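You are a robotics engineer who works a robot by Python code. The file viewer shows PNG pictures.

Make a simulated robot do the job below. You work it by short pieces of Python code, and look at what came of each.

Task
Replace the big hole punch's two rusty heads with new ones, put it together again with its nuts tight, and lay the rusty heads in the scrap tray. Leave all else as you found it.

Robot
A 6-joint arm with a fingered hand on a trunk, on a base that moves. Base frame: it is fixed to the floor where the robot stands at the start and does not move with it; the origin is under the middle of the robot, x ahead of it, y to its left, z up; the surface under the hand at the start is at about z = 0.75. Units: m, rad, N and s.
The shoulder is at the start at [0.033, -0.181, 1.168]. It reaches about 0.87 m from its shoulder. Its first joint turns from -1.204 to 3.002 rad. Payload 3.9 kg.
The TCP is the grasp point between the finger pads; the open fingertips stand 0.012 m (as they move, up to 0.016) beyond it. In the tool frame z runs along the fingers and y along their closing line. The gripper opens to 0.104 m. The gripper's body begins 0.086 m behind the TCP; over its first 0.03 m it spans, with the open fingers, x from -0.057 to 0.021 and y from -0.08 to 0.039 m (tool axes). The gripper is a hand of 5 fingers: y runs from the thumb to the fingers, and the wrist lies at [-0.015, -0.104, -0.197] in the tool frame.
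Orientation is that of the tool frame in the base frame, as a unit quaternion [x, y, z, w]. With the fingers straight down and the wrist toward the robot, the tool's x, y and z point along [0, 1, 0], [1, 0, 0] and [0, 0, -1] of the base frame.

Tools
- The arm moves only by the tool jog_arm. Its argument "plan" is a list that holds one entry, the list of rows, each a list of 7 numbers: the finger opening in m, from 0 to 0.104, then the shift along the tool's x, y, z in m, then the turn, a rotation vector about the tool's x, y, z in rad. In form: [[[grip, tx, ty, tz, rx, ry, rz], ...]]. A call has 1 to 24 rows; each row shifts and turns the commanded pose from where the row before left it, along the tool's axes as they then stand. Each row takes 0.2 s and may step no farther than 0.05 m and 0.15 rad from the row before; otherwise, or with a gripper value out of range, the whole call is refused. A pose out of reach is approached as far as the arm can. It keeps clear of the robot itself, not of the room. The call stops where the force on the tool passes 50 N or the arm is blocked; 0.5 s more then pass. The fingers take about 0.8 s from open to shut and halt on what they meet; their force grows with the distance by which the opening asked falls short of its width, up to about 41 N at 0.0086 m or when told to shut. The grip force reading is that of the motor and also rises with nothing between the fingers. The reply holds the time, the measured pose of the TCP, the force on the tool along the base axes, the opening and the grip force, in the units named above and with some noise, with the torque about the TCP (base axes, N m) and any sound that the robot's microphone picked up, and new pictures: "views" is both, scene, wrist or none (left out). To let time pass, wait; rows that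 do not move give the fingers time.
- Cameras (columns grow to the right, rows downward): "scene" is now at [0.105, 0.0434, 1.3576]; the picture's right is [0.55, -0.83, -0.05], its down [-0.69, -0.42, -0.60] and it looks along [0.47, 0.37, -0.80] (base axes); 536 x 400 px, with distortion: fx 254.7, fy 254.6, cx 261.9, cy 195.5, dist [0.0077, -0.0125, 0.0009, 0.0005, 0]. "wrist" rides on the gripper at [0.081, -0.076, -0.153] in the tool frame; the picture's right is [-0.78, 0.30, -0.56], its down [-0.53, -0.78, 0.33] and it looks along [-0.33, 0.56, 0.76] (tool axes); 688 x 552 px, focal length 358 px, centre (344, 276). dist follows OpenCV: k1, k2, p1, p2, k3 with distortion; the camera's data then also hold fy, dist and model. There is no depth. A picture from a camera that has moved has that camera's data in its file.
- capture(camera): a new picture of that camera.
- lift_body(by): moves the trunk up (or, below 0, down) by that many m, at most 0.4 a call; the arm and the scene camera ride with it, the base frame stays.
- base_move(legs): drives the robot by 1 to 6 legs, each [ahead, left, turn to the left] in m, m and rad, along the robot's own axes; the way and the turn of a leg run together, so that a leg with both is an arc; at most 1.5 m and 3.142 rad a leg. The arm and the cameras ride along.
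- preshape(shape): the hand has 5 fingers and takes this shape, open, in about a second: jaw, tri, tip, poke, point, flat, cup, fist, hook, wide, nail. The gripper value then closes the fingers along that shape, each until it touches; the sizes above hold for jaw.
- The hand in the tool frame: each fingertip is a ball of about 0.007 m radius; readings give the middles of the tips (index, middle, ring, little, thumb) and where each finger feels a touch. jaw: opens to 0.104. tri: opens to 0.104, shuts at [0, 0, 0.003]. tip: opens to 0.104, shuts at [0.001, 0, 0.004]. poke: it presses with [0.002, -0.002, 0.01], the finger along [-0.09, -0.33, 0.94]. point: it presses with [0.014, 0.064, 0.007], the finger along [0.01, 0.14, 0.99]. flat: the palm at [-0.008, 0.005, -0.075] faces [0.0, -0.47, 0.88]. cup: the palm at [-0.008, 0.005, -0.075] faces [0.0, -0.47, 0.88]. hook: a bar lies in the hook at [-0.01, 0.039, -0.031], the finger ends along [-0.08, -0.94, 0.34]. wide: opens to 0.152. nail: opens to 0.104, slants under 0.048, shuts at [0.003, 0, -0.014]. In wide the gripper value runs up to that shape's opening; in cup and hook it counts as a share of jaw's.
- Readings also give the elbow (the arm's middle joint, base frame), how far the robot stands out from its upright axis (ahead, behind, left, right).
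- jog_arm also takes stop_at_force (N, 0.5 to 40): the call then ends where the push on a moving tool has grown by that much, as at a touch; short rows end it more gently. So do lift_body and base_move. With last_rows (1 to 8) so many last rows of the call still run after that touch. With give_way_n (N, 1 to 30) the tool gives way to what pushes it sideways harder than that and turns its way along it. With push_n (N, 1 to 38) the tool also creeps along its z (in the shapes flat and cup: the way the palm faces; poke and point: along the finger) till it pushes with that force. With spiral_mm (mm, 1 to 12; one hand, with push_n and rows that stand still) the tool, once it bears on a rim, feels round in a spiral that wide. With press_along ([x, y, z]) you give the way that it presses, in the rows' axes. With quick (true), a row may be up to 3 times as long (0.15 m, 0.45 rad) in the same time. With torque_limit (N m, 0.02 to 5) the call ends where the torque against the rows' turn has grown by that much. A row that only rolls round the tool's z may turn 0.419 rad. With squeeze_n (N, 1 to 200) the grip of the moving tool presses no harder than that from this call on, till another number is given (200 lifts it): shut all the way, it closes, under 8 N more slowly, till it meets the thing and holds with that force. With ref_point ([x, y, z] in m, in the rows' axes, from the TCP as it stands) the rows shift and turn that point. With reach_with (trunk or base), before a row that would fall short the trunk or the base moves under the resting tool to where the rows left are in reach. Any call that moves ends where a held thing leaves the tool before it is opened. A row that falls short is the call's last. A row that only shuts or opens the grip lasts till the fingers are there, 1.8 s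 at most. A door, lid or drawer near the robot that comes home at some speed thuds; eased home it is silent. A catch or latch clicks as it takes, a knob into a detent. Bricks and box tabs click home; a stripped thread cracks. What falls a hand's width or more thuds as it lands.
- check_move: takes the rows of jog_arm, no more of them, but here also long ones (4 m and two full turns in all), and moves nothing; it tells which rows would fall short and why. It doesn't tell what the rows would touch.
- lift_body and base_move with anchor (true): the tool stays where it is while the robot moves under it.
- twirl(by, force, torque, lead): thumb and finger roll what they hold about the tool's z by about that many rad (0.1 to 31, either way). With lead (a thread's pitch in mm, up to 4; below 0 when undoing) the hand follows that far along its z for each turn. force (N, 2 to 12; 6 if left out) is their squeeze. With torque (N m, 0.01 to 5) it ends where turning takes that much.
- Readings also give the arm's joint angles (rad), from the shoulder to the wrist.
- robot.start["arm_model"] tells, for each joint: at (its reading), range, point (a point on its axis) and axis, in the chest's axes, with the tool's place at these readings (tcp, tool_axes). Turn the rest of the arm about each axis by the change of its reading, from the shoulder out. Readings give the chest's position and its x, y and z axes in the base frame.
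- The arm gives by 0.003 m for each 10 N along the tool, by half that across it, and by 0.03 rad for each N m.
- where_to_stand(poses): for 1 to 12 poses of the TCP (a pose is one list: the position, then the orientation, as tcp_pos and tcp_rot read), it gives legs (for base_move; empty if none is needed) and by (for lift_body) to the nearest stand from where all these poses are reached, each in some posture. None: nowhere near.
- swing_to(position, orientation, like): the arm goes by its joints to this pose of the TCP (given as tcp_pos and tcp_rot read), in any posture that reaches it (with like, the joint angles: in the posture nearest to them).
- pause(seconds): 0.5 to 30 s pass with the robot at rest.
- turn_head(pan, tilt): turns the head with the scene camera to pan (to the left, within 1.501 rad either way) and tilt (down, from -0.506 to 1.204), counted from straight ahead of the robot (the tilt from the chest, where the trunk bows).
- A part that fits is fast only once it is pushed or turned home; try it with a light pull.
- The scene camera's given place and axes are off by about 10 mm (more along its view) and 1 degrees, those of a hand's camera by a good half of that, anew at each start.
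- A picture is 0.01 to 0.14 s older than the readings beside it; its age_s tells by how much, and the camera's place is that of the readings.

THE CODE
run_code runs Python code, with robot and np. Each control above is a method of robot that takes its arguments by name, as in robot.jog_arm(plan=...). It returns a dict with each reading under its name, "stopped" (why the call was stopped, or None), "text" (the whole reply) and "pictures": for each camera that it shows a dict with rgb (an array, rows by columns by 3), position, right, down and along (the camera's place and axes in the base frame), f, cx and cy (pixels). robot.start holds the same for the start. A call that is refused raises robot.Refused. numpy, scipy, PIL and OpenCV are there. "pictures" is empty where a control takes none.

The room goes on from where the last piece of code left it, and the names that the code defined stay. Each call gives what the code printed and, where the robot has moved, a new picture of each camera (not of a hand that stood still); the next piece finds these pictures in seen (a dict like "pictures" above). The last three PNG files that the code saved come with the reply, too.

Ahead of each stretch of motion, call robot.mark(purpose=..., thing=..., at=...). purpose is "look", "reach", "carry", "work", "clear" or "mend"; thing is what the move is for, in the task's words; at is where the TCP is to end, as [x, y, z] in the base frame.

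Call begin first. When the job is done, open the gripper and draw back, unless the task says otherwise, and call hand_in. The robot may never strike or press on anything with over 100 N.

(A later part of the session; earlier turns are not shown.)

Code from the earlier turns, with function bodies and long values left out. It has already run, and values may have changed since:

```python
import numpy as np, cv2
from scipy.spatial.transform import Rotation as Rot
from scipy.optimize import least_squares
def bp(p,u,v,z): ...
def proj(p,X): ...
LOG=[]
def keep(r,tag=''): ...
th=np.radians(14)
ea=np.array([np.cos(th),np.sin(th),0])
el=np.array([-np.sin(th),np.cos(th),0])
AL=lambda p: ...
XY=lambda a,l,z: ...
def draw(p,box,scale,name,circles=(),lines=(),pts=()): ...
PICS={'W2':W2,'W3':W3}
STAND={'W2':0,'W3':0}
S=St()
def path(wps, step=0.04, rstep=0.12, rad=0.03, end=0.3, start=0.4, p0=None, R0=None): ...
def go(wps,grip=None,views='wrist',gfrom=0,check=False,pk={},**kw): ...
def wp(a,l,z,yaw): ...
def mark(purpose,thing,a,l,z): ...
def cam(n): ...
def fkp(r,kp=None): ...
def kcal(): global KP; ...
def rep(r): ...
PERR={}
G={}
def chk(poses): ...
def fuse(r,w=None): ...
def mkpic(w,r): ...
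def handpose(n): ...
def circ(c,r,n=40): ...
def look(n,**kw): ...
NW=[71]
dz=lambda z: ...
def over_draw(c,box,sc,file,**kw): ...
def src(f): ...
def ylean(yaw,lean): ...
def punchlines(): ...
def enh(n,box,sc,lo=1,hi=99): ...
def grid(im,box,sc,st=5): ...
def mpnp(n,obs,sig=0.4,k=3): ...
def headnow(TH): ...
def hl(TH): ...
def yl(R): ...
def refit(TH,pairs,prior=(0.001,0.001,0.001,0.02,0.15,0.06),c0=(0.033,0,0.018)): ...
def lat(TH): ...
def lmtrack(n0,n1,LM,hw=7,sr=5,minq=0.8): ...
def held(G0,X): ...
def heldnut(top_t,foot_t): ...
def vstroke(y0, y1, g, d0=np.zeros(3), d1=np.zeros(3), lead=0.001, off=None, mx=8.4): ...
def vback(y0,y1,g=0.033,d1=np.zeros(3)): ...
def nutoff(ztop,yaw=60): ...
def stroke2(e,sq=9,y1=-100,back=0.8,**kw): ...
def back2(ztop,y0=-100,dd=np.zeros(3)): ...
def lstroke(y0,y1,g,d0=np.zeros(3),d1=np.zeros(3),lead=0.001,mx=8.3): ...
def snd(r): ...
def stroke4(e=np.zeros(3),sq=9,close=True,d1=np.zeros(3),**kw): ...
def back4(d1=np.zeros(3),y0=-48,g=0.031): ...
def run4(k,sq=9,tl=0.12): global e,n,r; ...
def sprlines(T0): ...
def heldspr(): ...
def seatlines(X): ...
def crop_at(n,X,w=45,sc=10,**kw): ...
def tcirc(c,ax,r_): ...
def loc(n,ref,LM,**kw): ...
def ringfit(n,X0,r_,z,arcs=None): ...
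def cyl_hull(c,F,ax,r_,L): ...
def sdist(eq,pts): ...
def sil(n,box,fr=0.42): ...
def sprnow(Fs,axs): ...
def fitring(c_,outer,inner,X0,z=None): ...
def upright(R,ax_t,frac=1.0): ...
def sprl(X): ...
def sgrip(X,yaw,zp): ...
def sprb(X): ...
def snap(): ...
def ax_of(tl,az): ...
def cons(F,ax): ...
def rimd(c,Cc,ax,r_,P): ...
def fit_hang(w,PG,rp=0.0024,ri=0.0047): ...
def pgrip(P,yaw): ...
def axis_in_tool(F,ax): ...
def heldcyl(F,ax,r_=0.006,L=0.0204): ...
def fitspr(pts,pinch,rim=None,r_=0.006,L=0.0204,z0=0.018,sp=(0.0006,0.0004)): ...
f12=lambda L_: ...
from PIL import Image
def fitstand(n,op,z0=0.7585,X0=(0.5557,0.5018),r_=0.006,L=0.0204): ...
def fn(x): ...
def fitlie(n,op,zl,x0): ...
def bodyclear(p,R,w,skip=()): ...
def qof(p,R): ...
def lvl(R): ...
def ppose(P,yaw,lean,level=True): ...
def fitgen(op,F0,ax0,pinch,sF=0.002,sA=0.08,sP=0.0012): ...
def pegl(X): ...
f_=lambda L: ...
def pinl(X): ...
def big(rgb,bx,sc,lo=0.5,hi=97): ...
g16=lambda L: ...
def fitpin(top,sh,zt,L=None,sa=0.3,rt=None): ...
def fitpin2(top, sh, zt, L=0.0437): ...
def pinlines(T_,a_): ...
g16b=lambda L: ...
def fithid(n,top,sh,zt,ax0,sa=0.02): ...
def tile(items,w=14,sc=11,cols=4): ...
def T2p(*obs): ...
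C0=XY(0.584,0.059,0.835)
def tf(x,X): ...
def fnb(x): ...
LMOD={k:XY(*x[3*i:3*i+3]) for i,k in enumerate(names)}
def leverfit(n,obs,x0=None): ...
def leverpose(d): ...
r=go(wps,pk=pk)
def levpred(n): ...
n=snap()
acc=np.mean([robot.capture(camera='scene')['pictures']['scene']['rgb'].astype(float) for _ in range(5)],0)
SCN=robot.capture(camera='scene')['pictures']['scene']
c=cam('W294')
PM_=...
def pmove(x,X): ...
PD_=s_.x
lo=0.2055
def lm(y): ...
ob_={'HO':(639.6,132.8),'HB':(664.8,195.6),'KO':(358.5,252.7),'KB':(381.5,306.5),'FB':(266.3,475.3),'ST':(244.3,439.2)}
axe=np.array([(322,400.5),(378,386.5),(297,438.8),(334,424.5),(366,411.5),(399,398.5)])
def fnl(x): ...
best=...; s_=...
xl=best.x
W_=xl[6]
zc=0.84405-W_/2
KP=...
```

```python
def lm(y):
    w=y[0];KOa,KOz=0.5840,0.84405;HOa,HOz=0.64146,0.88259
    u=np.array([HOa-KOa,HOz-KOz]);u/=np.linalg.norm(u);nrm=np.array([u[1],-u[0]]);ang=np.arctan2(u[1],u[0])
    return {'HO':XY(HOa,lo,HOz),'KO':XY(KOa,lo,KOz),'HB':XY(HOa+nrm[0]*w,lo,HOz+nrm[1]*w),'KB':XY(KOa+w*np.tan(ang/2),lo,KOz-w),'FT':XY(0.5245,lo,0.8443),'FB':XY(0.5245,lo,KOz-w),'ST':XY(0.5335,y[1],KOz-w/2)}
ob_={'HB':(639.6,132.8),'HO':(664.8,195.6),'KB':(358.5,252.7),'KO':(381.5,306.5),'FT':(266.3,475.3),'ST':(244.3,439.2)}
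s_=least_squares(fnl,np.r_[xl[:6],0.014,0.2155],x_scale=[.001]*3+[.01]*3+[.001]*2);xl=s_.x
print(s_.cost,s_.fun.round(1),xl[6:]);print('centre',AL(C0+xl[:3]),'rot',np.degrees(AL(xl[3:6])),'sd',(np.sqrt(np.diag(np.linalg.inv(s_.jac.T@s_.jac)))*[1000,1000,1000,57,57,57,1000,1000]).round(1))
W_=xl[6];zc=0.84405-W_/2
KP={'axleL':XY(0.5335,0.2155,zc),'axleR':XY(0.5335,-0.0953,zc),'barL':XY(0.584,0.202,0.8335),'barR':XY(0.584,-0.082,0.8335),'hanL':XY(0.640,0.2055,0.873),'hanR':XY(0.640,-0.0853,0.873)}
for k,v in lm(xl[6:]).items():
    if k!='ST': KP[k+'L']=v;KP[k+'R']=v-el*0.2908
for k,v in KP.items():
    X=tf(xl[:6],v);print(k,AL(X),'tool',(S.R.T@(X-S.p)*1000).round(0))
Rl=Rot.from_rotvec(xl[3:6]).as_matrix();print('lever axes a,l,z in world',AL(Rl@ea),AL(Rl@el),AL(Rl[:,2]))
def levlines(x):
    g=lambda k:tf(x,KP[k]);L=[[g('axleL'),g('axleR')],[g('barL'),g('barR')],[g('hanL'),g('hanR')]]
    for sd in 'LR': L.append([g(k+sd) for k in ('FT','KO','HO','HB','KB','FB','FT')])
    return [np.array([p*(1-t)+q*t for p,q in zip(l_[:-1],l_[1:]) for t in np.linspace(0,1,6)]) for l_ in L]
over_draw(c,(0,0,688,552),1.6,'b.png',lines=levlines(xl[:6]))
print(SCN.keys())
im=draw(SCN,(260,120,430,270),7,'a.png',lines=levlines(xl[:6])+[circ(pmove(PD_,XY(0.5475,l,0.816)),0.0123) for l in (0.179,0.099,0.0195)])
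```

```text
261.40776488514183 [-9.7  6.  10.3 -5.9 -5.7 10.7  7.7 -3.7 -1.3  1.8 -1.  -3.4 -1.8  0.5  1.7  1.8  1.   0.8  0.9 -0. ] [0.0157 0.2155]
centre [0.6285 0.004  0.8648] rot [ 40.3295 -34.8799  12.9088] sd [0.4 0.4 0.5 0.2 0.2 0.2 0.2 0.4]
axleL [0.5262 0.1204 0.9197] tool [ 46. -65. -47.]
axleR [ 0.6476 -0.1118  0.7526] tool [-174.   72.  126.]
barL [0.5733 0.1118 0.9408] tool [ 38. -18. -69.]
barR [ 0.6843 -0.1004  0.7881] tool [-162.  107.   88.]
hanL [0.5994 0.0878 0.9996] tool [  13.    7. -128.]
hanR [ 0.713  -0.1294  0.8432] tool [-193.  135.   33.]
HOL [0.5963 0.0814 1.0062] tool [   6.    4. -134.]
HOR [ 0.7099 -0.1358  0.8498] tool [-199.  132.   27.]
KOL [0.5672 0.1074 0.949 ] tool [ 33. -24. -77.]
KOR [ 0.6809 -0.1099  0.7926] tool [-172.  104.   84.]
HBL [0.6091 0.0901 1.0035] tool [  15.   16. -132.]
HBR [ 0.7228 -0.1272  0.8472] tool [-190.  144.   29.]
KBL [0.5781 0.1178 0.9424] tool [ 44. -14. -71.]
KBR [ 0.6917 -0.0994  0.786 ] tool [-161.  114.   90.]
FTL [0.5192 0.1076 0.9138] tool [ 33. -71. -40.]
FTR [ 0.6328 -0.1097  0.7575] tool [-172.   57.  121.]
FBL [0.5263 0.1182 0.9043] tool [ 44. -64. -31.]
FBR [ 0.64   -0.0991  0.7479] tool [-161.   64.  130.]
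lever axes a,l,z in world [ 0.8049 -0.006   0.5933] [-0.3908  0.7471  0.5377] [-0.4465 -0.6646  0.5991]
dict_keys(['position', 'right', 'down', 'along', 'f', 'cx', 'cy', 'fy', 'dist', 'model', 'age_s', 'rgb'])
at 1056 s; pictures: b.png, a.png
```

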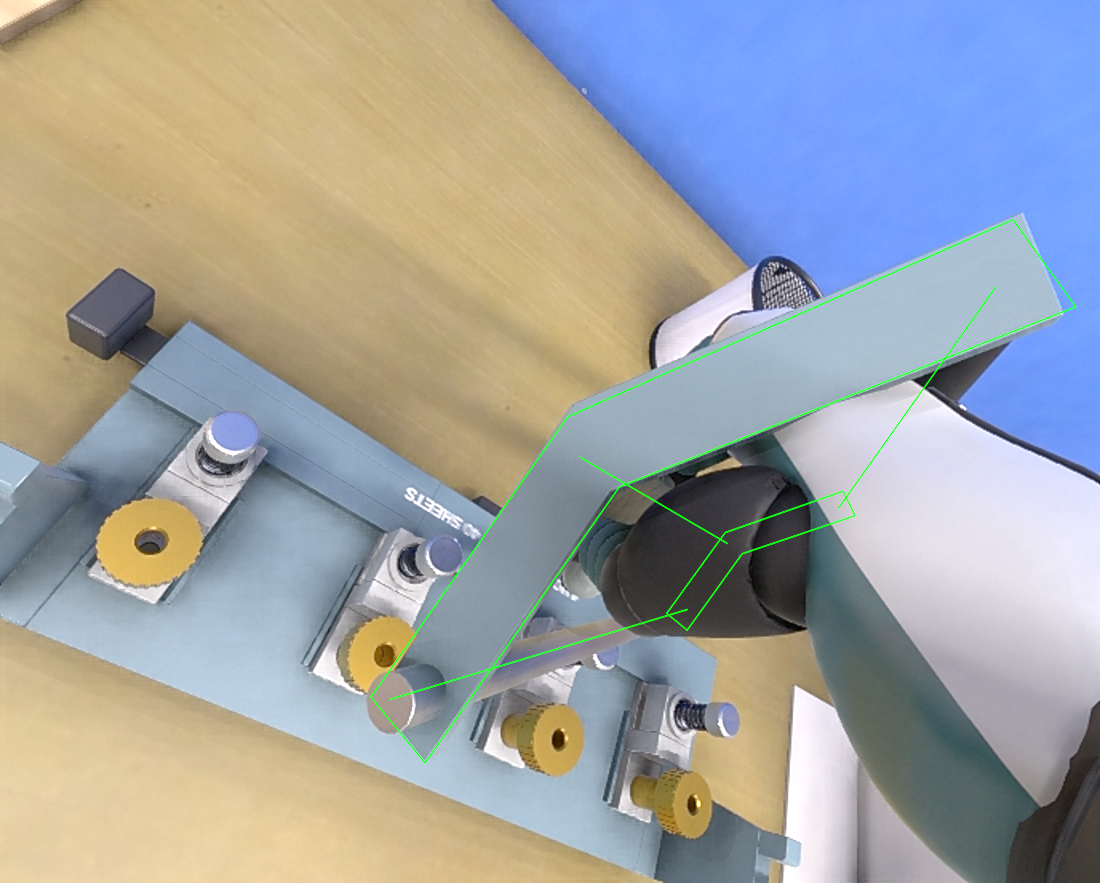

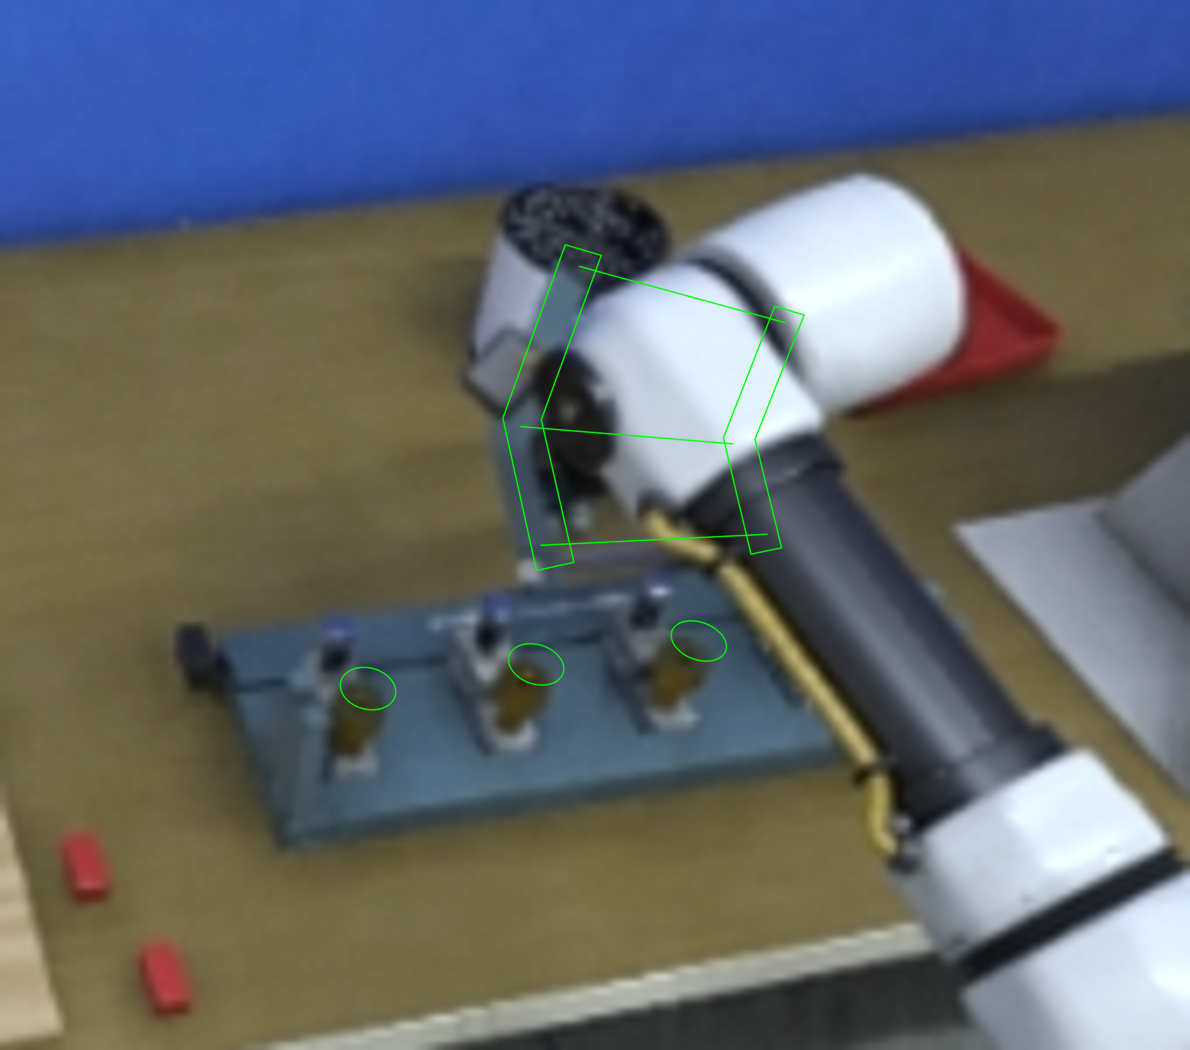

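```python
mark('mend','lever',0.712,0.30,0.775)
wps=[(S.p+ea*0.035+el*0.012+dz(0.003),S.R),(S.p+ea*0.085+el*0.032+dz(-0.008),S.R)]
r=go(wps,pk=dict(step=0.012,rad=0.02,start=0.4,end=0.4),stop_at_force=7,views='both')
n=snap();print(n,r['fingertips'])
acc=np.mean([robot.capture(camera='scene')['pictures']['scene']['rgb'].astype(float) for _ in range(3)],0)
Image.fromarray(np.clip((acc/255)**0.8*280,0,255).astype(np.uint8)).crop((260,120,430,270)).resize((1020,900),Image.BICUBIC).save('a.png')
```

```text
Traceback (most recent call last):
  File "code19", line 50, in go
    r=upd(robot.jog_arm(plan=[rows],**kw));S.grip=g;rep(r);return r
  File "code98", line 2, in upd
    keep(r,tag);S.r=r;S.p,S.R=fuse(r);return r
                              ~~~~^^^
  File "code55", line 3, in fuse
    p,R=fkp(r);w=w or (r['pictures'].get('wrist') if r.get('pictures') else None)
        ~~~^^^
  File "code28", line 7, in fkp
    e=kp[6*j:6*j+6];Re=cv2.Rodrigues(e[3:].copy())[0]
      ~~^^^^^^^^^^^
KeyError: slice(0, 6, None)
at 1061 s; pictures: scene, wrist
```

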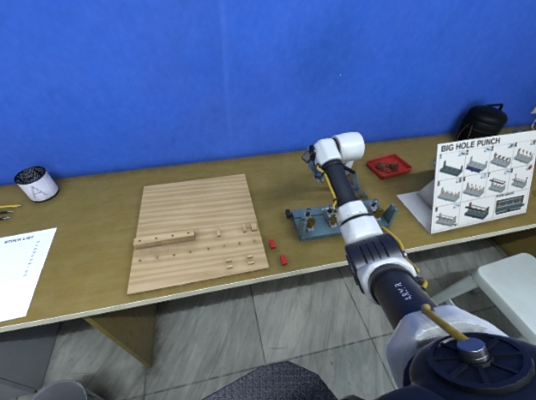

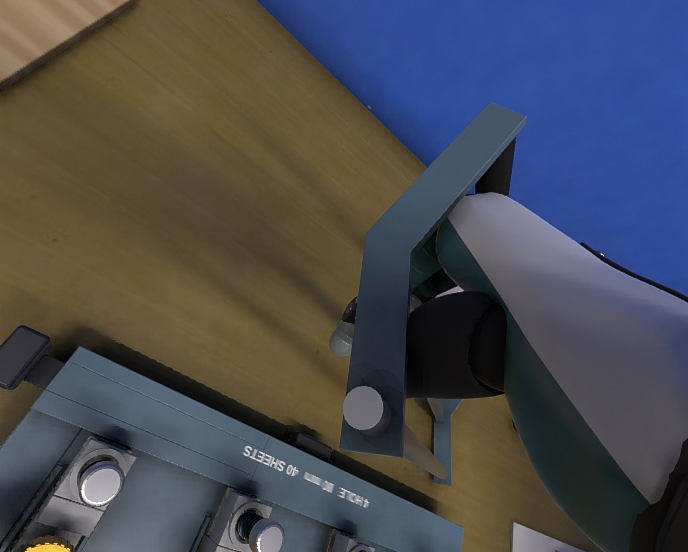

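```python
import inspect
LKP=KP
import copy
print(type(LKP), list(LKP.keys())[:20])
print(kcal())
def levlines(x):
    g=lambda k:tf(x,LKP[k]);L=[[g('axleL'),g('axleR')],[g('barL'),g('barR')],[g('hanL'),g('hanR')]]
    for sd in 'LR': L.append([g(k+sd) for k in ('FT','KO','HO','HB','KB','FB','FT')])
    return [np.array([p*(1-t)+q*t for p,q in zip(l_[:-1],l_[1:]) for t in np.linspace(0,1,6)]) for l_ in L]
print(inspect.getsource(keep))
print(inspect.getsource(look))
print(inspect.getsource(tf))
print(LOG[-1][1] is S.r)
S.p,S.R=fuse(S.r);rep(S.r)
print(S.r['text'])
print(S.grip)
```

```text
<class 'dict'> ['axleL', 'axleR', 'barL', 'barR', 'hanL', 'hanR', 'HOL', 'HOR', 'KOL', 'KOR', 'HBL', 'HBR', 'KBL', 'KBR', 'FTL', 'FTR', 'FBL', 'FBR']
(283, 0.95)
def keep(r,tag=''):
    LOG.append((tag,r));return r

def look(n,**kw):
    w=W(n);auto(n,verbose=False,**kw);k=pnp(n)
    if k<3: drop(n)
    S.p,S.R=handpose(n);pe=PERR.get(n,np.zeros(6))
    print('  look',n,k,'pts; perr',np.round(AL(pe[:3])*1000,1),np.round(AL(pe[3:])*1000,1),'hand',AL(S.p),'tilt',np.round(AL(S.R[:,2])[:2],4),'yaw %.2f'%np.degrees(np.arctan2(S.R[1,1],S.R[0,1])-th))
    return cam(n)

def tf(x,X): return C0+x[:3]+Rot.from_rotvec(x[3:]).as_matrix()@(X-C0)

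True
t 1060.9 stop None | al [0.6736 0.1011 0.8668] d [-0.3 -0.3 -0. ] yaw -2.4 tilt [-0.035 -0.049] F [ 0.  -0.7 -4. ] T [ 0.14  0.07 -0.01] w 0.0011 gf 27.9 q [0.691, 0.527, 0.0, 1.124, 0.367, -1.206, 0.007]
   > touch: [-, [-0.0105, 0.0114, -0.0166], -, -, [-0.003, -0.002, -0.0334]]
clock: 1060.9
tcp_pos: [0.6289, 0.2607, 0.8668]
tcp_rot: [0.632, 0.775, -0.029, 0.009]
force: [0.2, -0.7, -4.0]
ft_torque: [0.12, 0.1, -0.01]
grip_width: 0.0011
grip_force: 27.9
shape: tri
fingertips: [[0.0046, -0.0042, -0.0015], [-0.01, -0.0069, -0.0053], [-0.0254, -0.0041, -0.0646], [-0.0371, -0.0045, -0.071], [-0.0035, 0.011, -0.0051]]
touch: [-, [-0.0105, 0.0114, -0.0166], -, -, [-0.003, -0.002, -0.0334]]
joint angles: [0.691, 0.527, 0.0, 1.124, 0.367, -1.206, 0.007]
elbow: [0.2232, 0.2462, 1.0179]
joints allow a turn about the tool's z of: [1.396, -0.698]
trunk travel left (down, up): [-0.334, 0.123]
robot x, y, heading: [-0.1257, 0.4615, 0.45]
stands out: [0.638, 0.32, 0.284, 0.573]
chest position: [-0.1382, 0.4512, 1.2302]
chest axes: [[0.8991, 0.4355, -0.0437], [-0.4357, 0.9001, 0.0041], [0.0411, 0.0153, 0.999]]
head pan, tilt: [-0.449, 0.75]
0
at 1061 s; pictures: none, as the robot has not moved
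```

```python
from PIL import Image
ps_=robot.capture(camera='scene')['pictures']['scene'];pw_=robot.capture(camera='wrist')['pictures']['wrist']
Image.fromarray(ps_['rgb']).resize((1608,1200),Image.LANCZOS).save('/tmp/a.png')
Image.fromarray(pw_['rgb']).resize((1376,1104),Image.LANCZOS).save('/tmp/b.png')
print({k:AL(v) for k,v in LKP.items()})
print({k:AL(v) for k,v in LMOD.items()})
```

```text
{'axleL': array([0.5335, 0.2155, 0.8362]), 'axleR': array([ 0.5335, -0.0953,  0.8362]), 'barL': array([0.584 , 0.202 , 0.8335]), 'barR': array([ 0.584 , -0.082 ,  0.8335]), 'hanL': array([0.64  , 0.2055, 0.873 ]), 'hanR': array([ 0.64  , -0.0853,  0.873 ]), 'HOL': array([0.6415, 0.2055, 0.8826]), 'HOR': array([ 0.6415, -0.0853,  0.8826]), 'KOL': array([0.584 , 0.2055, 0.844 ]), 'KOR': array([ 0.584 , -0.0853,  0.844 ]), 'HBL': array([0.6502, 0.2055, 0.8695]), 'HBR': array([ 0.6502, -0.0853,  0.8695]), 'KBL': array([0.5888, 0.2055, 0.8283]), 'KBR': array([ 0.5888, -0.0853,  0.8283]), 'FTL': array([0.5245, 0.2055, 0.8443]), 'FTR': array([ 0.5245, -0.0853,  0.8443]), 'FBL': array([0.5245, 0.2055, 0.8283]), 'FBR': array([ 0.5245, -0.0853,  0.8283])}
{'L': array([0.5767, 0.2019, 0.8369]), 'KO': array([0.584 , 0.2055, 0.844 ]), 'KI': array([0.584, 0.202, 0.844]), 'R': array([ 0.5763, -0.0818,  0.8368]), 'PR': array([ 0.5245, -0.0853,  0.8443]), 'AX': array([ 0.5329, -0.0818,  0.8411]), 'HO': array([0.6415, 0.2056, 0.8826]), 'HI': array([0.6414, 0.2021, 0.8826])}
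at 1061 s; pictures: a.png, b.png
```

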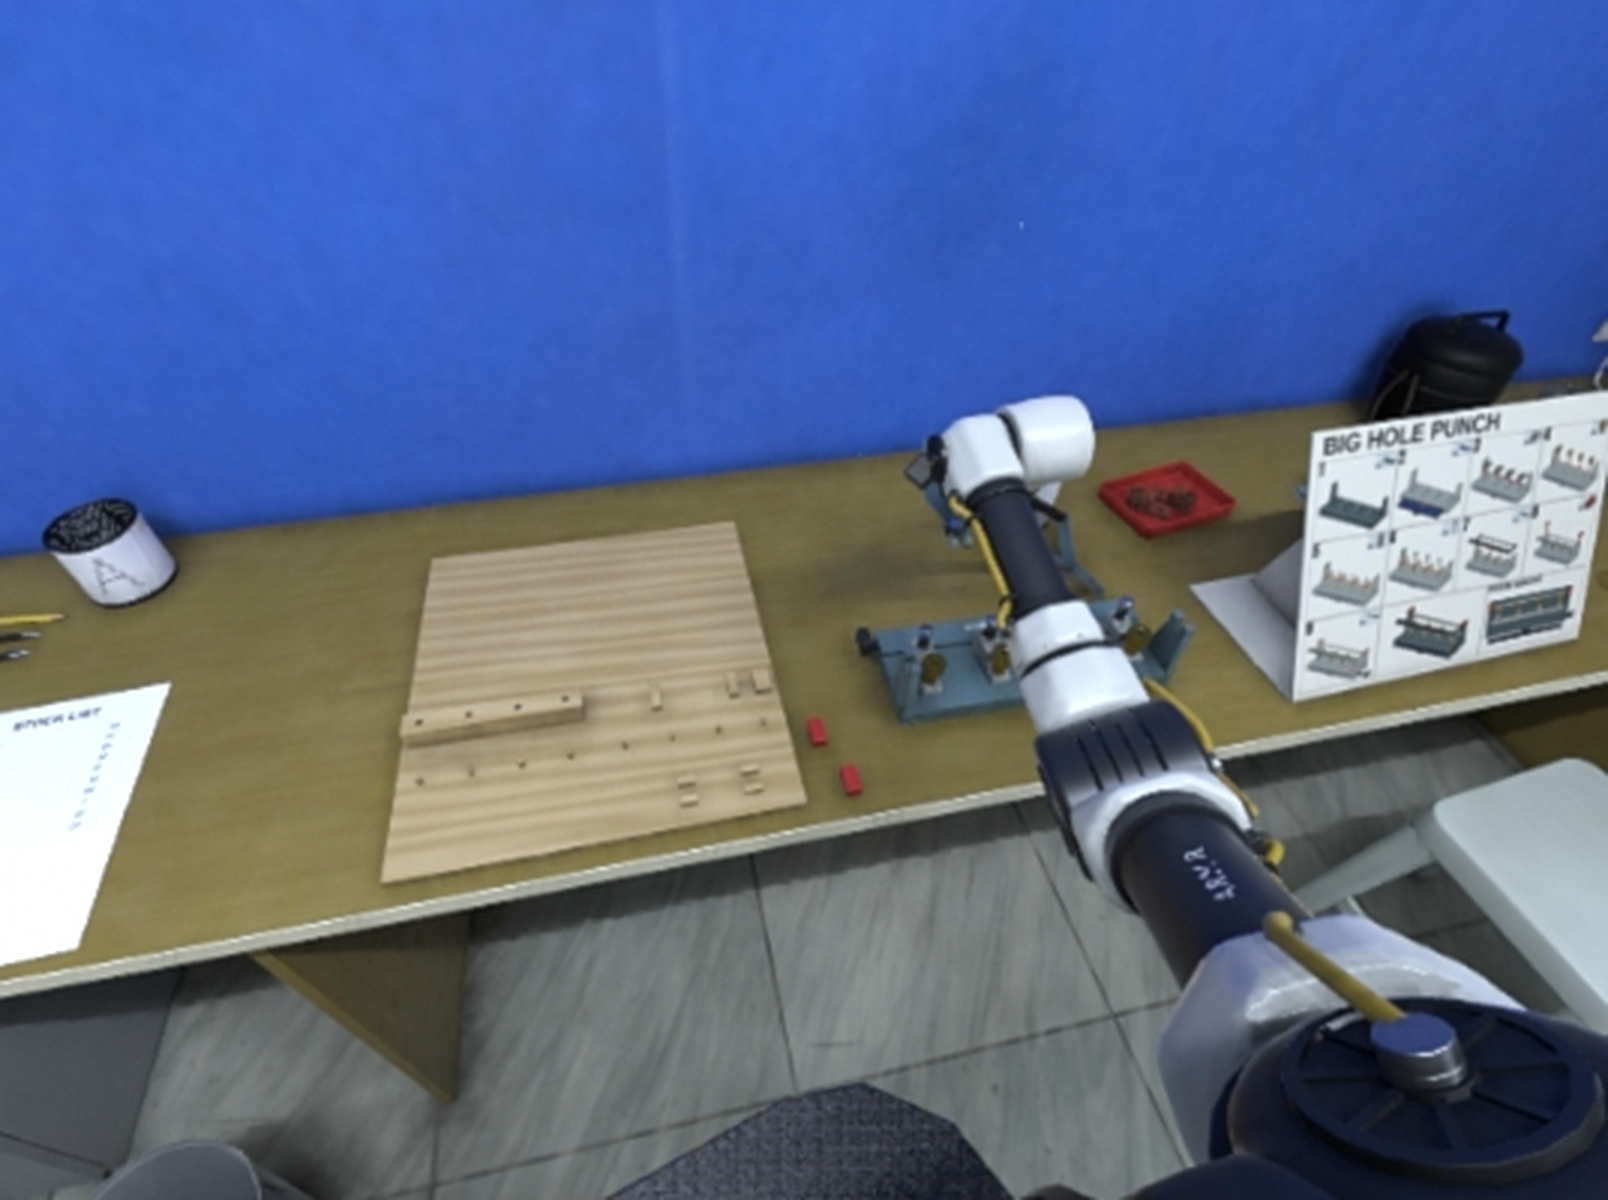

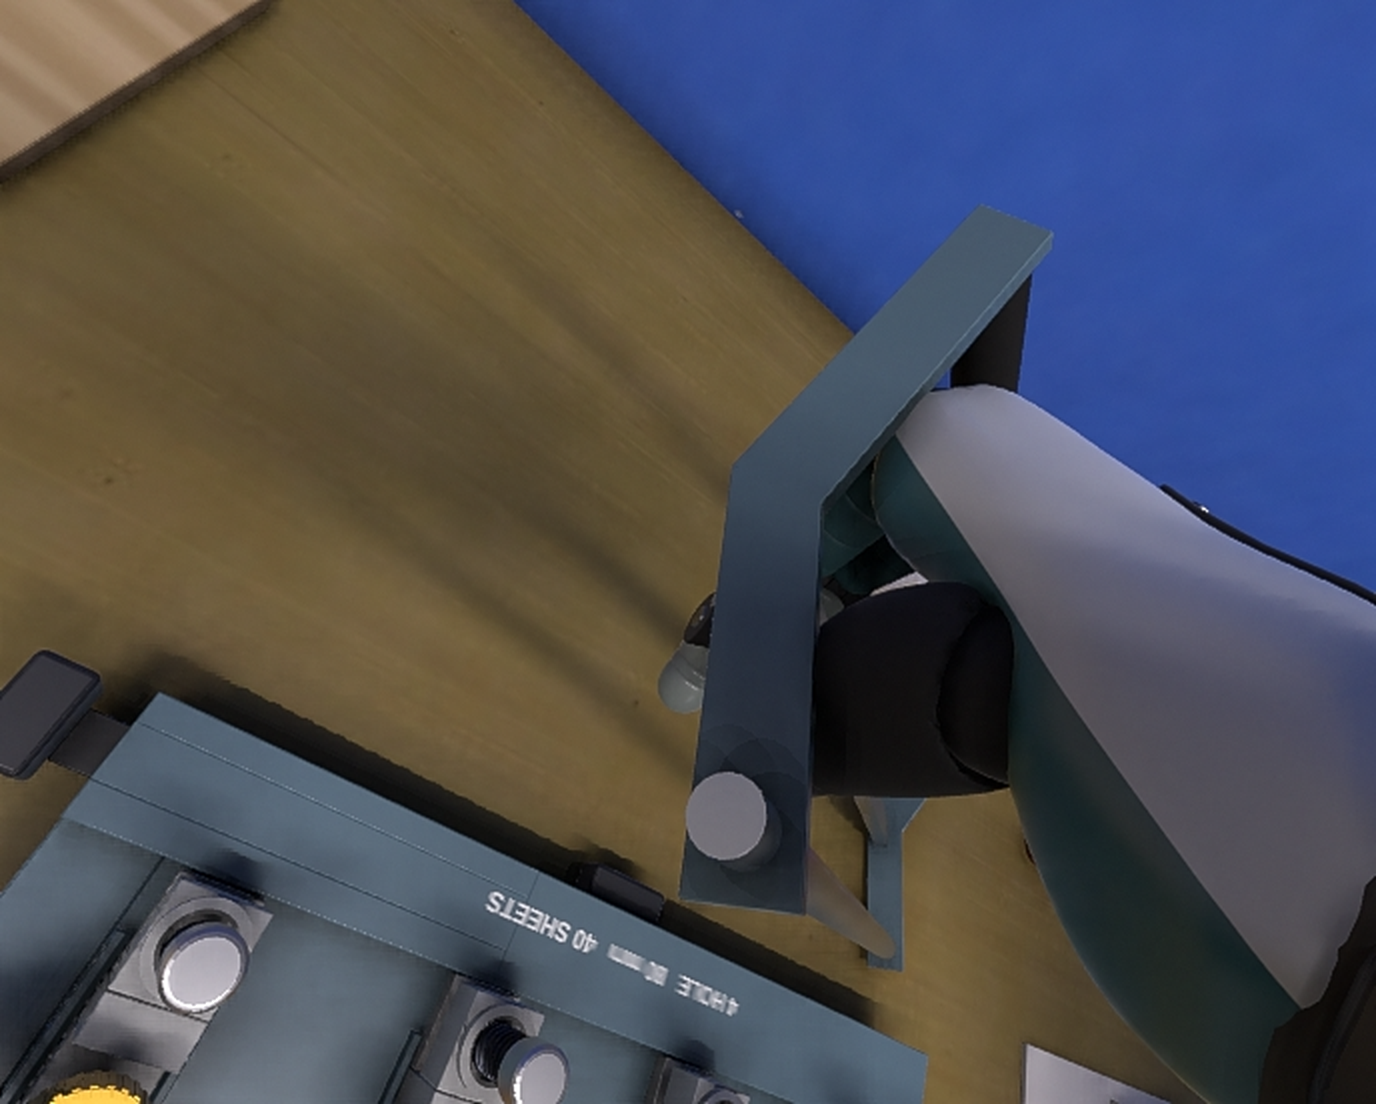

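```python
def rawpic(w=None):
    w=robot.capture(camera='wrist')['pictures']['wrist'] if w is None else w
    n='W%d'%NW[0];NW[0]+=1
    PICS[n]=mkpic(w,S.r);STAND[n]=S.st;return n
n=rawpic(pw_);print(n)
from scipy.optimize import least_squares
def levfit2(n,obs,x0,table=None):
    c_=cam(n)
    def fn_(x_):
        r_=[(proj(c_,tf(x_,LKP[k]))[0]-np.array(uv))/0.7 for k,uv in obs.items()]
        if table: r_+= [[(tf(x_,LKP[k])[2]-z_)/0.001] for k,z_ in table.items()]
        return np.concatenate(r_)
    s_=least_squares(fn_,x0,x_scale=[.001]*3+[.01]*3);print(np.round(s_.fun*0.7,1))
    return s_.x
LKP['FTRi']=LKP['FTR']+el*0.0035;LKP['FBRi']=LKP['FBR']+el*0.0035;LKP['KORi']=LKP['KOR']+el*0.0035
obs={'HOL':(526,116.5),'HBL':(491.5,103),'KBL':(367.5,233),'KOL':(411,252),'FTL':(403,456),'FBL':(340,449.5),'axleL':(363,407.5),'FTRi':(451,484),'KORi':(452.5,416)}
x0_=np.r_[XY(0.68,0.0,0.82)-C0,ea*0.5]
xl=levfit2(n,obs,x0_)
for k in LKP: print(k,AL(tf(xl,LKP[k])))
print(np.degrees(AL(xl[3:])))
over_draw(cam(n),(0,0,688,552),2,'/tmp/a.png',lines=levlines(xl))
```

```text
W295
[ 2.7 -3.4 -2.9  1.  -0.3  7.2  2.3 -2.1 -0.8  0.9 -1.  -1.4  0.6 -1.5  0.2  1.  -1.7 -1. ]
axleL [0.6253 0.1383 0.943 ]
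axleR [ 0.6541 -0.109   0.7568]
barL [0.6762 0.1365 0.9307]
barR [ 0.7025 -0.0894  0.7605]
hanL [0.736  0.1242 0.962 ]
hanR [ 0.7629 -0.1071  0.7879]
HOL [0.7385 0.1188 0.9696]
HOR [ 0.7655 -0.1125  0.7955]
KOL [0.6771 0.133  0.9412]
KOR [ 0.704  -0.0983  0.767 ]
HBL [0.7456 0.1277 0.9588]
HBR [ 0.7726 -0.1036  0.7847]
KBL [0.68   0.143  0.9284]
KBR [ 0.7069 -0.0883  0.7542]
FTL [0.6183 0.1242 0.9438]
FTR [ 0.6452 -0.1071  0.7697]
FBL [0.6164 0.1336 0.9311]
FBR [ 0.6433 -0.0977  0.7569]
FTRi [ 0.6449 -0.1043  0.7718]
FBRi [ 0.643  -0.0949  0.759 ]
KORi [ 0.7037 -0.0955  0.7691]
[36.5884  4.9706  7.3504]
at 1061 s; pictures: a.png
```

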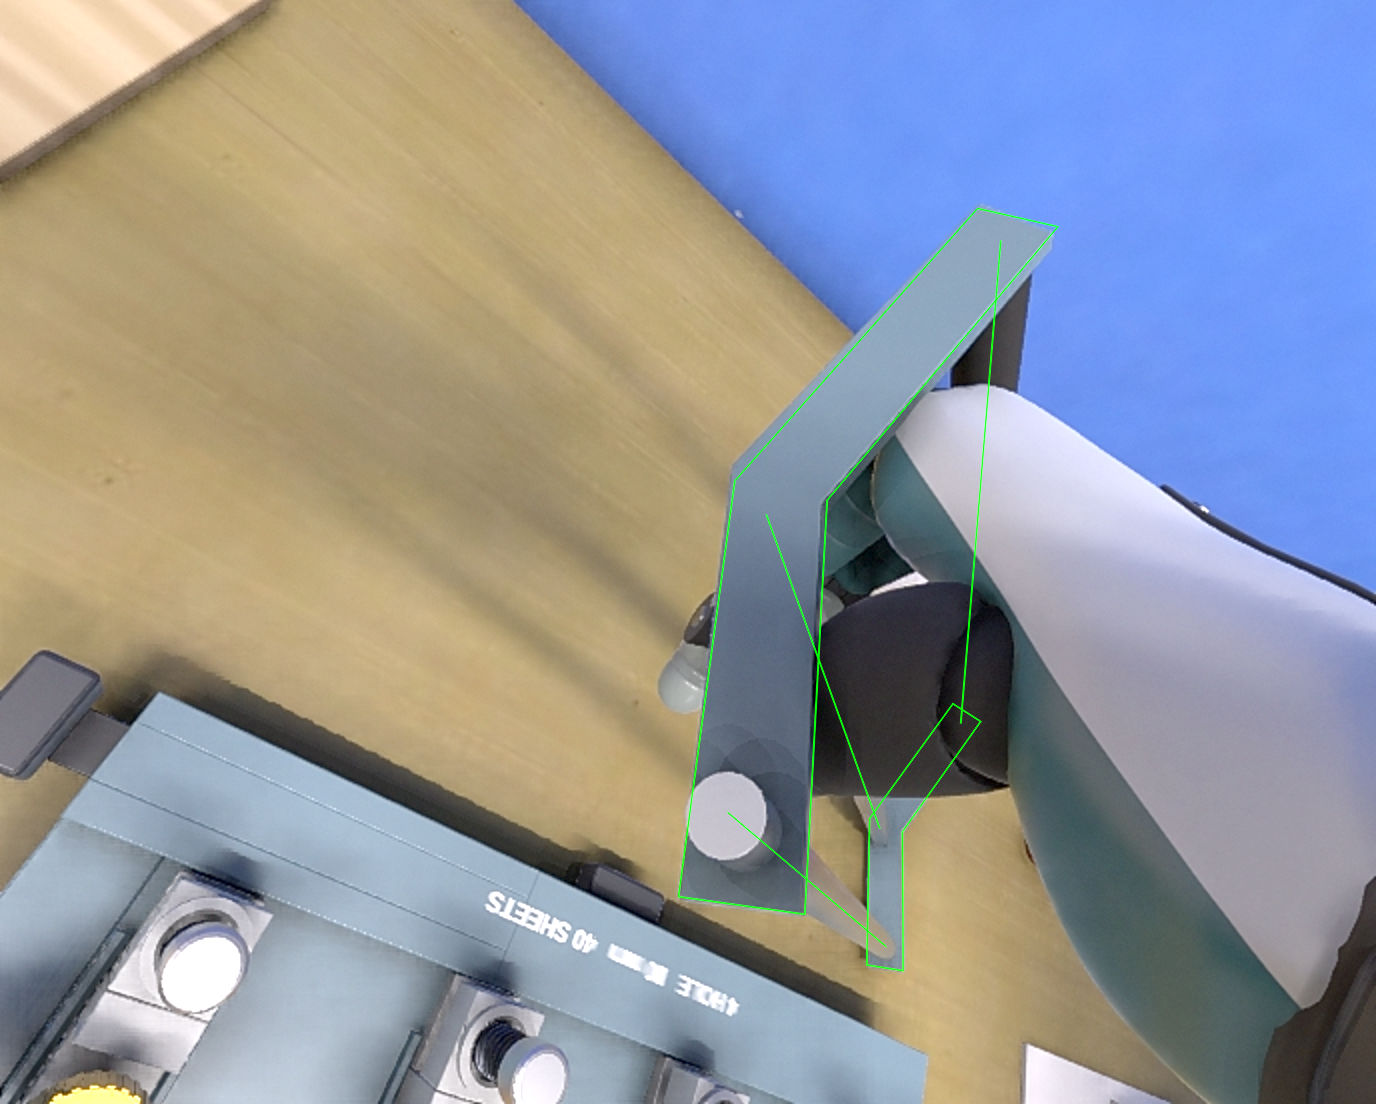

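```python
def show(i):
    r_=LOG[i][1]
    if 'joint angles' not in r_: return
    p_,R_=fkp(r_);ft=np.array(r_['fingertips'])*1000
    tc_=r_.get('touch')
    tl=[l for l in r_['text'].split('\n') if l.startswith('touch')]
    print(i,r_['clock'],r_['shape'],AL(p_),'yaw %.1f'%np.degrees(np.arctan2(R_[1,1],R_[0,1])-th),'tl',np.round(AL(R_[:,2])[:2],2),'F',np.round(AL(np.array(r_['force'])),1),'T',np.round(AL(np.array(r_['ft_torque'])),2),'w',r_['grip_width'],'gf',r_['grip_force'],'I',ft[0].round(1),'M',ft[1].round(1),'T',ft[4].round(1),tl)
ii=[i for i,(t_,r_) in enumerate(LOG) if r_.get('shape')=='tri']
print(ii)
for i in ii: show(i)
print({k:v for k,v in G.items() if 'lev' in k})
```

```text
[22, 23, 24, 25, 26, 27, 28, 29, 30, 31, 32, 33, 312, 313, 314, 315, 316, 317, 318]
22 46.1 tri [0.5782 0.0599 0.9043] yaw -0.1 tl [ 0. -0.] F [ 0.  -0.4 -0.2] T [-0.04 -0.   -0.05] w 0.1016 gf 0.0 I [ 7.7 54.7  3.5] M [-9.2 55.8  4.3] T [ -0.5 -59.1   2. ] []
23 47.6 tri [0.5815 0.0589 0.8726] yaw -0.1 tl [0. 0.] F [-0.1 -0.2  0.2] T [ 0.01 -0.    0.  ] w 0.0296 gf 0.2 I [ 8.  19.9  3.5] M [-9.  19.9  3.8] T [  0.2 -22.2   3.2] []
24 49.7 tri [0.5814 0.0587 0.838 ] yaw -0.2 tl [-0. -0.] F [-2.1 -0.6  0.3] T [ 0.02 -0.11 -0.04] w 0.0276 gf 0.1 I [ 7.9 20.8  4.4] M [-8.4 21.   3.7] T [  0.2 -22.2   3.2] ['touch: [-, [-0.0085, 0.056, -0.0315], -, -, -]']
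25 51.2 tri [0.5848 0.0597 0.84  ] yaw -0.1 tl [-0. -0.] F [-0.6 -1.7  5.2] T [-0.04  0.1  -0.09] w 0.0111 gf 34.8 I [3.3 6.3 1. ] M [-7.2  9.   1.3] T [ 1.2 -4.8 -0.1] ['touch: [-, [-0.0031, 0.0096, 0.0068], -, -, [-0.004, -0.0069, 0.0076]]']
26 53.1 tri [0.5845 0.0602 0.8401] yaw -0.1 tl [-0. -0.] F [-5.4  1.5  0.2] T [-0.04 -0.16  0.02] w 0.0248 gf 0.0 I [ 8.8 19.6  4. ] M [-9.2 18.6  3.5] T [  0.  -22.1   3.7] ['touch: [-, [-0.0093, 0.0537, -0.0298], -, -, -]']
27 54.0 tri [0.5836 0.0594 0.8322] yaw -0.1 tl [0.01 0.01] F [-1.4 -0.2  0.9] T [ 0.02 -0.04 -0.02] w 0.0253 gf 0.1 I [ 8.8 19.6  4. ] M [-7.3 22.1  3.6] T [  1.  -21.2   2.4] ['touch: [-, [-0.0088, 0.0572, -0.0348], -, -, -]']
28 55.1 tri [0.5838 0.0602 0.8325] yaw -0.0 tl [0.   0.01] F [-4.1  0.9  0.1] T [ 0.02 -0.06 -0.02] w 0.0152 gf 28.2 I [ 8.8 12.6  2.1] M [-9.5 12.5  1.9] T [  0.  -11.1   0.5] ['touch: [[0.0098, 0.0082, 0.0026], [-0.0102, 0.0074, 0.0015], -, -, [-0.0001, -0.0058, 0.0006]]']
29 57.0 tri [0.5844 0.0614 0.8643] yaw -0.0 tl [0.   0.01] F [ 0.1 -0.1 -5.8] T [-0.02 -0.03 -0.02] w 0.0144 gf 28.0 I [ 8.2 11.4  3.2] M [-9.6 12.9  2. ] T [  0.  -11.1   0.5] ['touch: [[0.0092, 0.0083, 0.0023], [-0.0098, 0.0078, 0.0024], -, -, [-0.0002, -0.0058, 0.0012]]']
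30 61.3 tri [0.7024 0.2994 0.776 ] yaw 0.3 tl [-0.    0.04] F [ 0.3 -0.3 -6.1] T [ 0.06 -0.02  0.02] w 0.0145 gf 27.7 I [ 8.2 11.4  3.2] M [-9.6 12.9  2. ] T [  0.  -11.1   0.5] ['touch: [[0.0081, 0.0084, 0.0036], [-0.0098, 0.0081, 0.0022], -, -, [0.0, -0.0055, 0.0008]]']
31 63.4 tri [0.7053 0.3023 0.761 ] yaw 0.3 tl [-0.01  0.04] F [-0.9  0.8 -3.1] T [ 0.04  0.03 -0.04] w 0.0146 gf 27.7 I [ 7.  12.   2.9] M [-10.1  11.5   2.2] T [  0.  -11.1   0.5] ['touch: [[0.0074, 0.0081, 0.0031], [-0.0095, 0.0073, 0.0021], -, -, [-0.0003, -0.0057, 0.0012]]']
32 64.5 tri [0.7057 0.3024 0.7622] yaw 0.3 tl [-0.    0.04] F [ 0.6 -0.2 -0.4] T [ 0.01  0.03 -0.02] w 0.0217 gf 0.1 I [ 8.3 15.9  4.4] M [-8.9 16.   2.5] T [  0.8 -16.1   2.2] []
33 67.3 tri [0.5857 0.0994 0.8754] yaw 0.3 tl [0.   0.01] F [-0.2 -0.8 -0.5] T [ 0.03 -0.02  0.  ] w 0.0232 gf 0.0 I [ 9.5 18.4  4.8] M [-9.1 17.3  4. ] T [  0.2 -17.8   1.5] []
312 1046.6 tri [0.7052 0.3023 0.8366] yaw 0.3 tl [0.   0.04] F [ 0.3 -1.   0.7] T [-0.01  0.    0.02] w 0.0951 gf 0.0 I [ 7.3 58.4  2.3] M [-9.2 52.9  5.2] T [  0.1 -58.8   1.1] []
313 1048.4 tri [0.7049 0.3005 0.7796] yaw -1.1 tl [-0.01  0.04] F [-0.  -1.   0.6] T [-0.   -0.01 -0.03] w 0.0238 gf 3.2 I [ 9.1 17.4  4.7] M [-9.6 18.   3.6] T [ -0.3 -19.3   3.5] []
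314 1049.7 tri [0.7056 0.3033 0.7615] yaw -1.1 tl [-0.01  0.04] F [-0.8 -0.9  2. ] T [-0.01  0.   -0.01] w 0.0211 gf 0.1 I [ 9.1 18.3  3.8] M [-9.7 17.5  4.8] T [  0.6 -18.1   3.3] ['touch: [-, [-0.013, 0.0147, 0.0122], -, -, -]']
315 1050.6 tri [0.7059 0.3035 0.7623] yaw -1.1 tl [-0.01  0.04] F [ 0.8 -0.1  2.5] T [-0.03 -0.03  0.01] w 0.0102 gf 28.0 I [ 8.4 12.7  4.4] M [-9.  13.1  4.4] T [  1.  -11.    3.1] ['touch: [[0.0079, 0.0103, 0.0058], [-0.0102, 0.0083, 0.0052], -, -, [-0.0002, -0.0053, 0.0028]]']
316 1052.2 tri [0.7051 0.3027 0.7937] yaw -1.1 tl [-0.01  0.04] F [-0.3  0.1 -5.5] T [-0.   -0.01 -0.01] w 0.0078 gf 28.2 I [11.3 11.1  3.5] M [-10.4  12.9   3.7] T [ -0.2 -10.9   1.7] ['touch: [[0.0102, 0.0068, 0.0034], [-0.01, 0.0078, 0.0033], -, -, [0.0, -0.0053, 0.0029]]']
317 1056.1 tri [0.5874 0.0697 0.8729] yaw -2.4 tl [-0.04 -0.04] F [ 0.9  0.6 -3.3] T [0.06 0.   0.08] w 0.0011 gf 28.0 I [ 4.6 -4.2 -1.5] M [-10.   -6.9  -5.3] T [-3.5 11.  -5.1] ['touch: [-, [-0.0104, 0.0161, -0.0189], -, -, [-0.0001, -0.003, -0.0369]]']
318 1060.9 tri [0.6736 0.1011 0.8668] yaw -2.4 tl [-0.03 -0.05] F [ 0.  -0.7 -4. ] T [ 0.14  0.07 -0.01] w 0.0011 gf 27.9 I [ 4.6 -4.2 -1.5] M [-10.   -6.9  -5.3] T [-3.5 11.  -5.1] ['touch: [-, [-0.0105, 0.0114, -0.0166], -, -, [-0.003, -0.002, -0.0334]]']
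{'lever': (array([0.5522, 0.2002, 0.8324]), array([[-0.2418,  0.9703,  0.0009],
       [ 0.9703,  0.2418,  0.007 ],
       [ 0.0066,  0.0026, -1.    ]])), 'lever_park': (array([0.6105, 0.4631, 0.7598]), array([[-0.2437,  0.9697, -0.0172],
       [ 0.969 ,  0.2442,  0.0369],
       [ 0.04  , -0.0077, -0.9992]]))}
at 1061 s; pictures: none, as the robot has not moved
```

```python
over_draw(cam(n),(260,410,480,552),6,'/tmp/a.png',lines=[])
c_=cam(n)
for nm,uv,z_ in [('rearL',(80,347),0.780),('rearR',(463,527),0.780),('tab1',(292,432),0.76),('tab2',(331,449),0.76),('knob',(23,326),0.785),('knob',(50,339),0.785),('board',(0,93),0.75),('board',(138,0),0.75)]:
    print(nm,AL(bp(c_,uv[0],uv[1],z_)))
```

```text
rearL [0.6328 0.2033 0.78  ]
rearR [ 0.6168 -0.115   0.78  ]
tab1 [0.6365 0.0587 0.76  ]
tab2 [0.636 0.022 0.76 ]
knob [0.6312 0.2284 0.785 ]
knob [0.6304 0.2159 0.785 ]
board [0.7526 0.3248 0.75  ]
board [0.8971 0.3219 0.75  ]
at 1061 s; pictures: a.png
```

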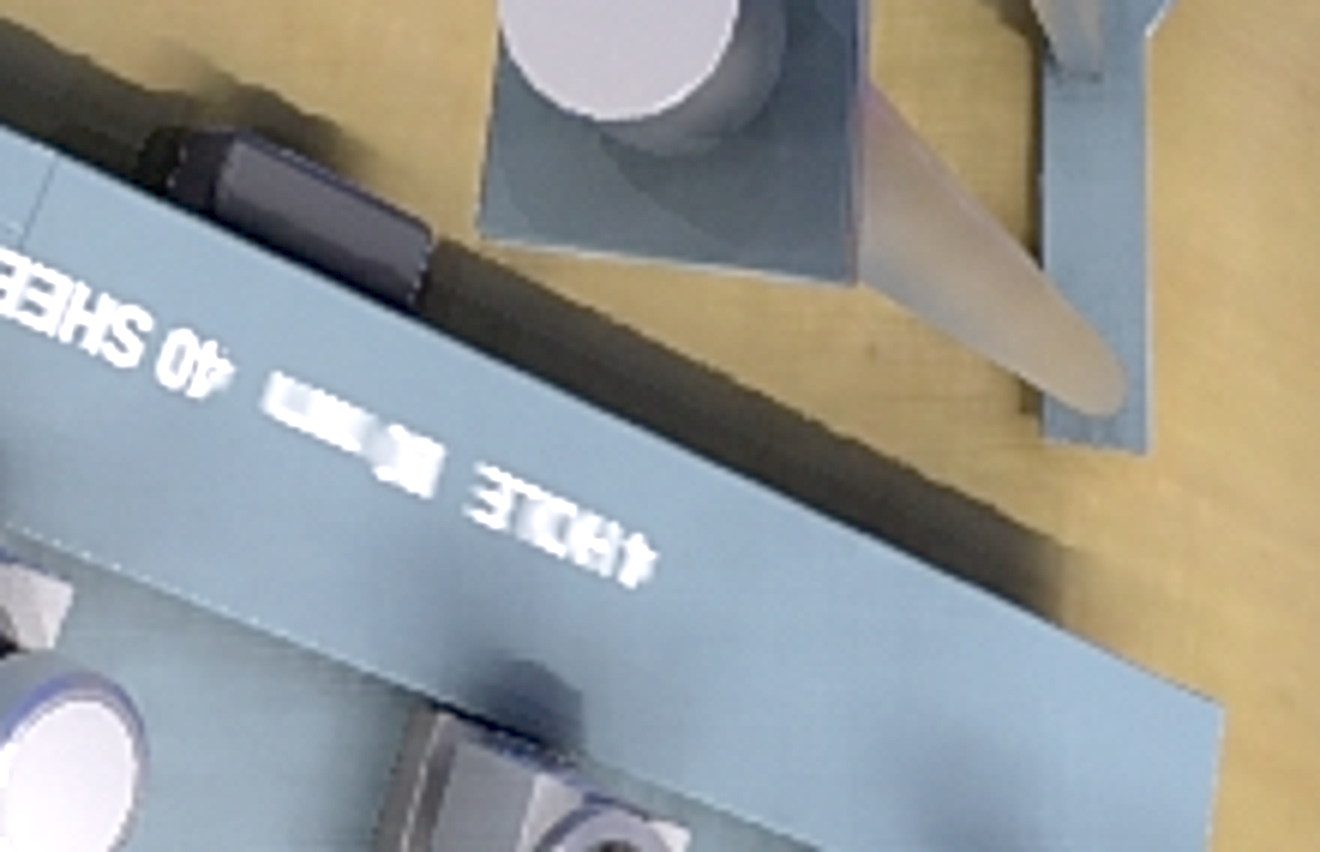

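```python
for a_ in (0.712,0.72,0.73):
    ps=path([wp(a_,0.16,0.848,1),wp(a_,0.28,0.812,1),wp(0.706,0.39,0.787,0)],step=0.03,rstep=0.1,rad=0.04,start=0.4,end=0.3)
    print(a_,len(ps),chk(ps)['text'][:600])
```

```text
0.712 13 every row is in reach
fingertips at the last pose, as now bent (base frame): [[0.586, 0.552, 0.786], [0.587, 0.538, 0.79], [0.594, 0.523, 0.85], [0.595, 0.512, 0.857], [0.603, 0.549, 0.79]]
0.72 13 every row is in reach
fingertips at the last pose, as now bent (base frame): [[0.586, 0.553, 0.786], [0.587, 0.538, 0.79], [0.593, 0.524, 0.85], [0.595, 0.513, 0.856], [0.603, 0.549, 0.79]]
0.73 13 every row is in reach
fingertips at the last pose, as now bent (base frame): [[0.586, 0.552, 0.786], [0.587, 0.538, 0.79], [0.593, 0.523, 0.85], [0.595, 0.512, 0.856], [0.603, 0.549, 0.79]]
at 1061 s; pictures: scene, wrist
```

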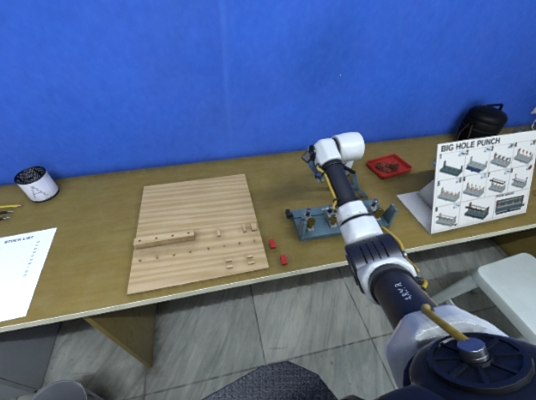

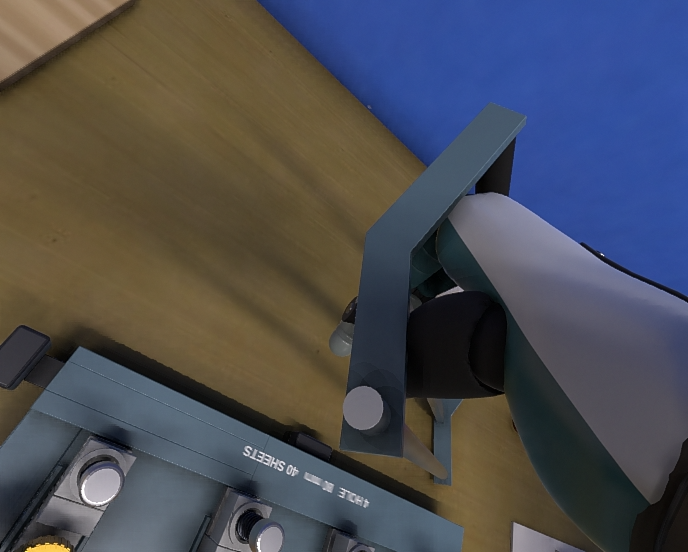

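```python
mark('mend','lever',0.718,0.285,0.812)
r=go([wp(0.718,0.16,0.848,0.5),wp(0.718,0.285,0.812,0.5)],grip=0,views='both',pk=dict(step=0.02,rstep=0.1,rad=0.04,start=0.4,end=0.4),stop_at_force=7)
n=rawpic(r['pictures']['wrist']);print(n,r['fingertips'])
Image.fromarray(r['pictures']['scene']['rgb'][120:300,180:420]).resize((1440,1080),Image.LANCZOS).save('/tmp/a.png')
over_draw(cam(n),(0,0,688,552),2,'/tmp/b.png',lines=[])
```

```text
t 1069.4 stop None | al [0.7182 0.2835 0.8114] d [-0.3  0.3 -0.6] yaw 0.1 tilt [ 0.001 -0.005] F [ 0.1  0.2 -3. ] T [0.03 0.   0.  ] w 0.001 gf 27.9 q [0.806, 0.161, 0.0, 0.873, 0.037, -0.998, 0.119]
   > touch: [[0.0061, 0.0127, -0.0352], -, -, -, [-0.0035, -0.0004, -0.0317]]
W296 [[0.0046, -0.0042, -0.0015], [-0.01, -0.0069, -0.0053], [-0.0254, -0.0041, -0.0646], [-0.0371, -0.0045, -0.071], [-0.0035, 0.011, -0.0051]]
at 1069 s; pictures: scene, wrist, a.png, b.png
```

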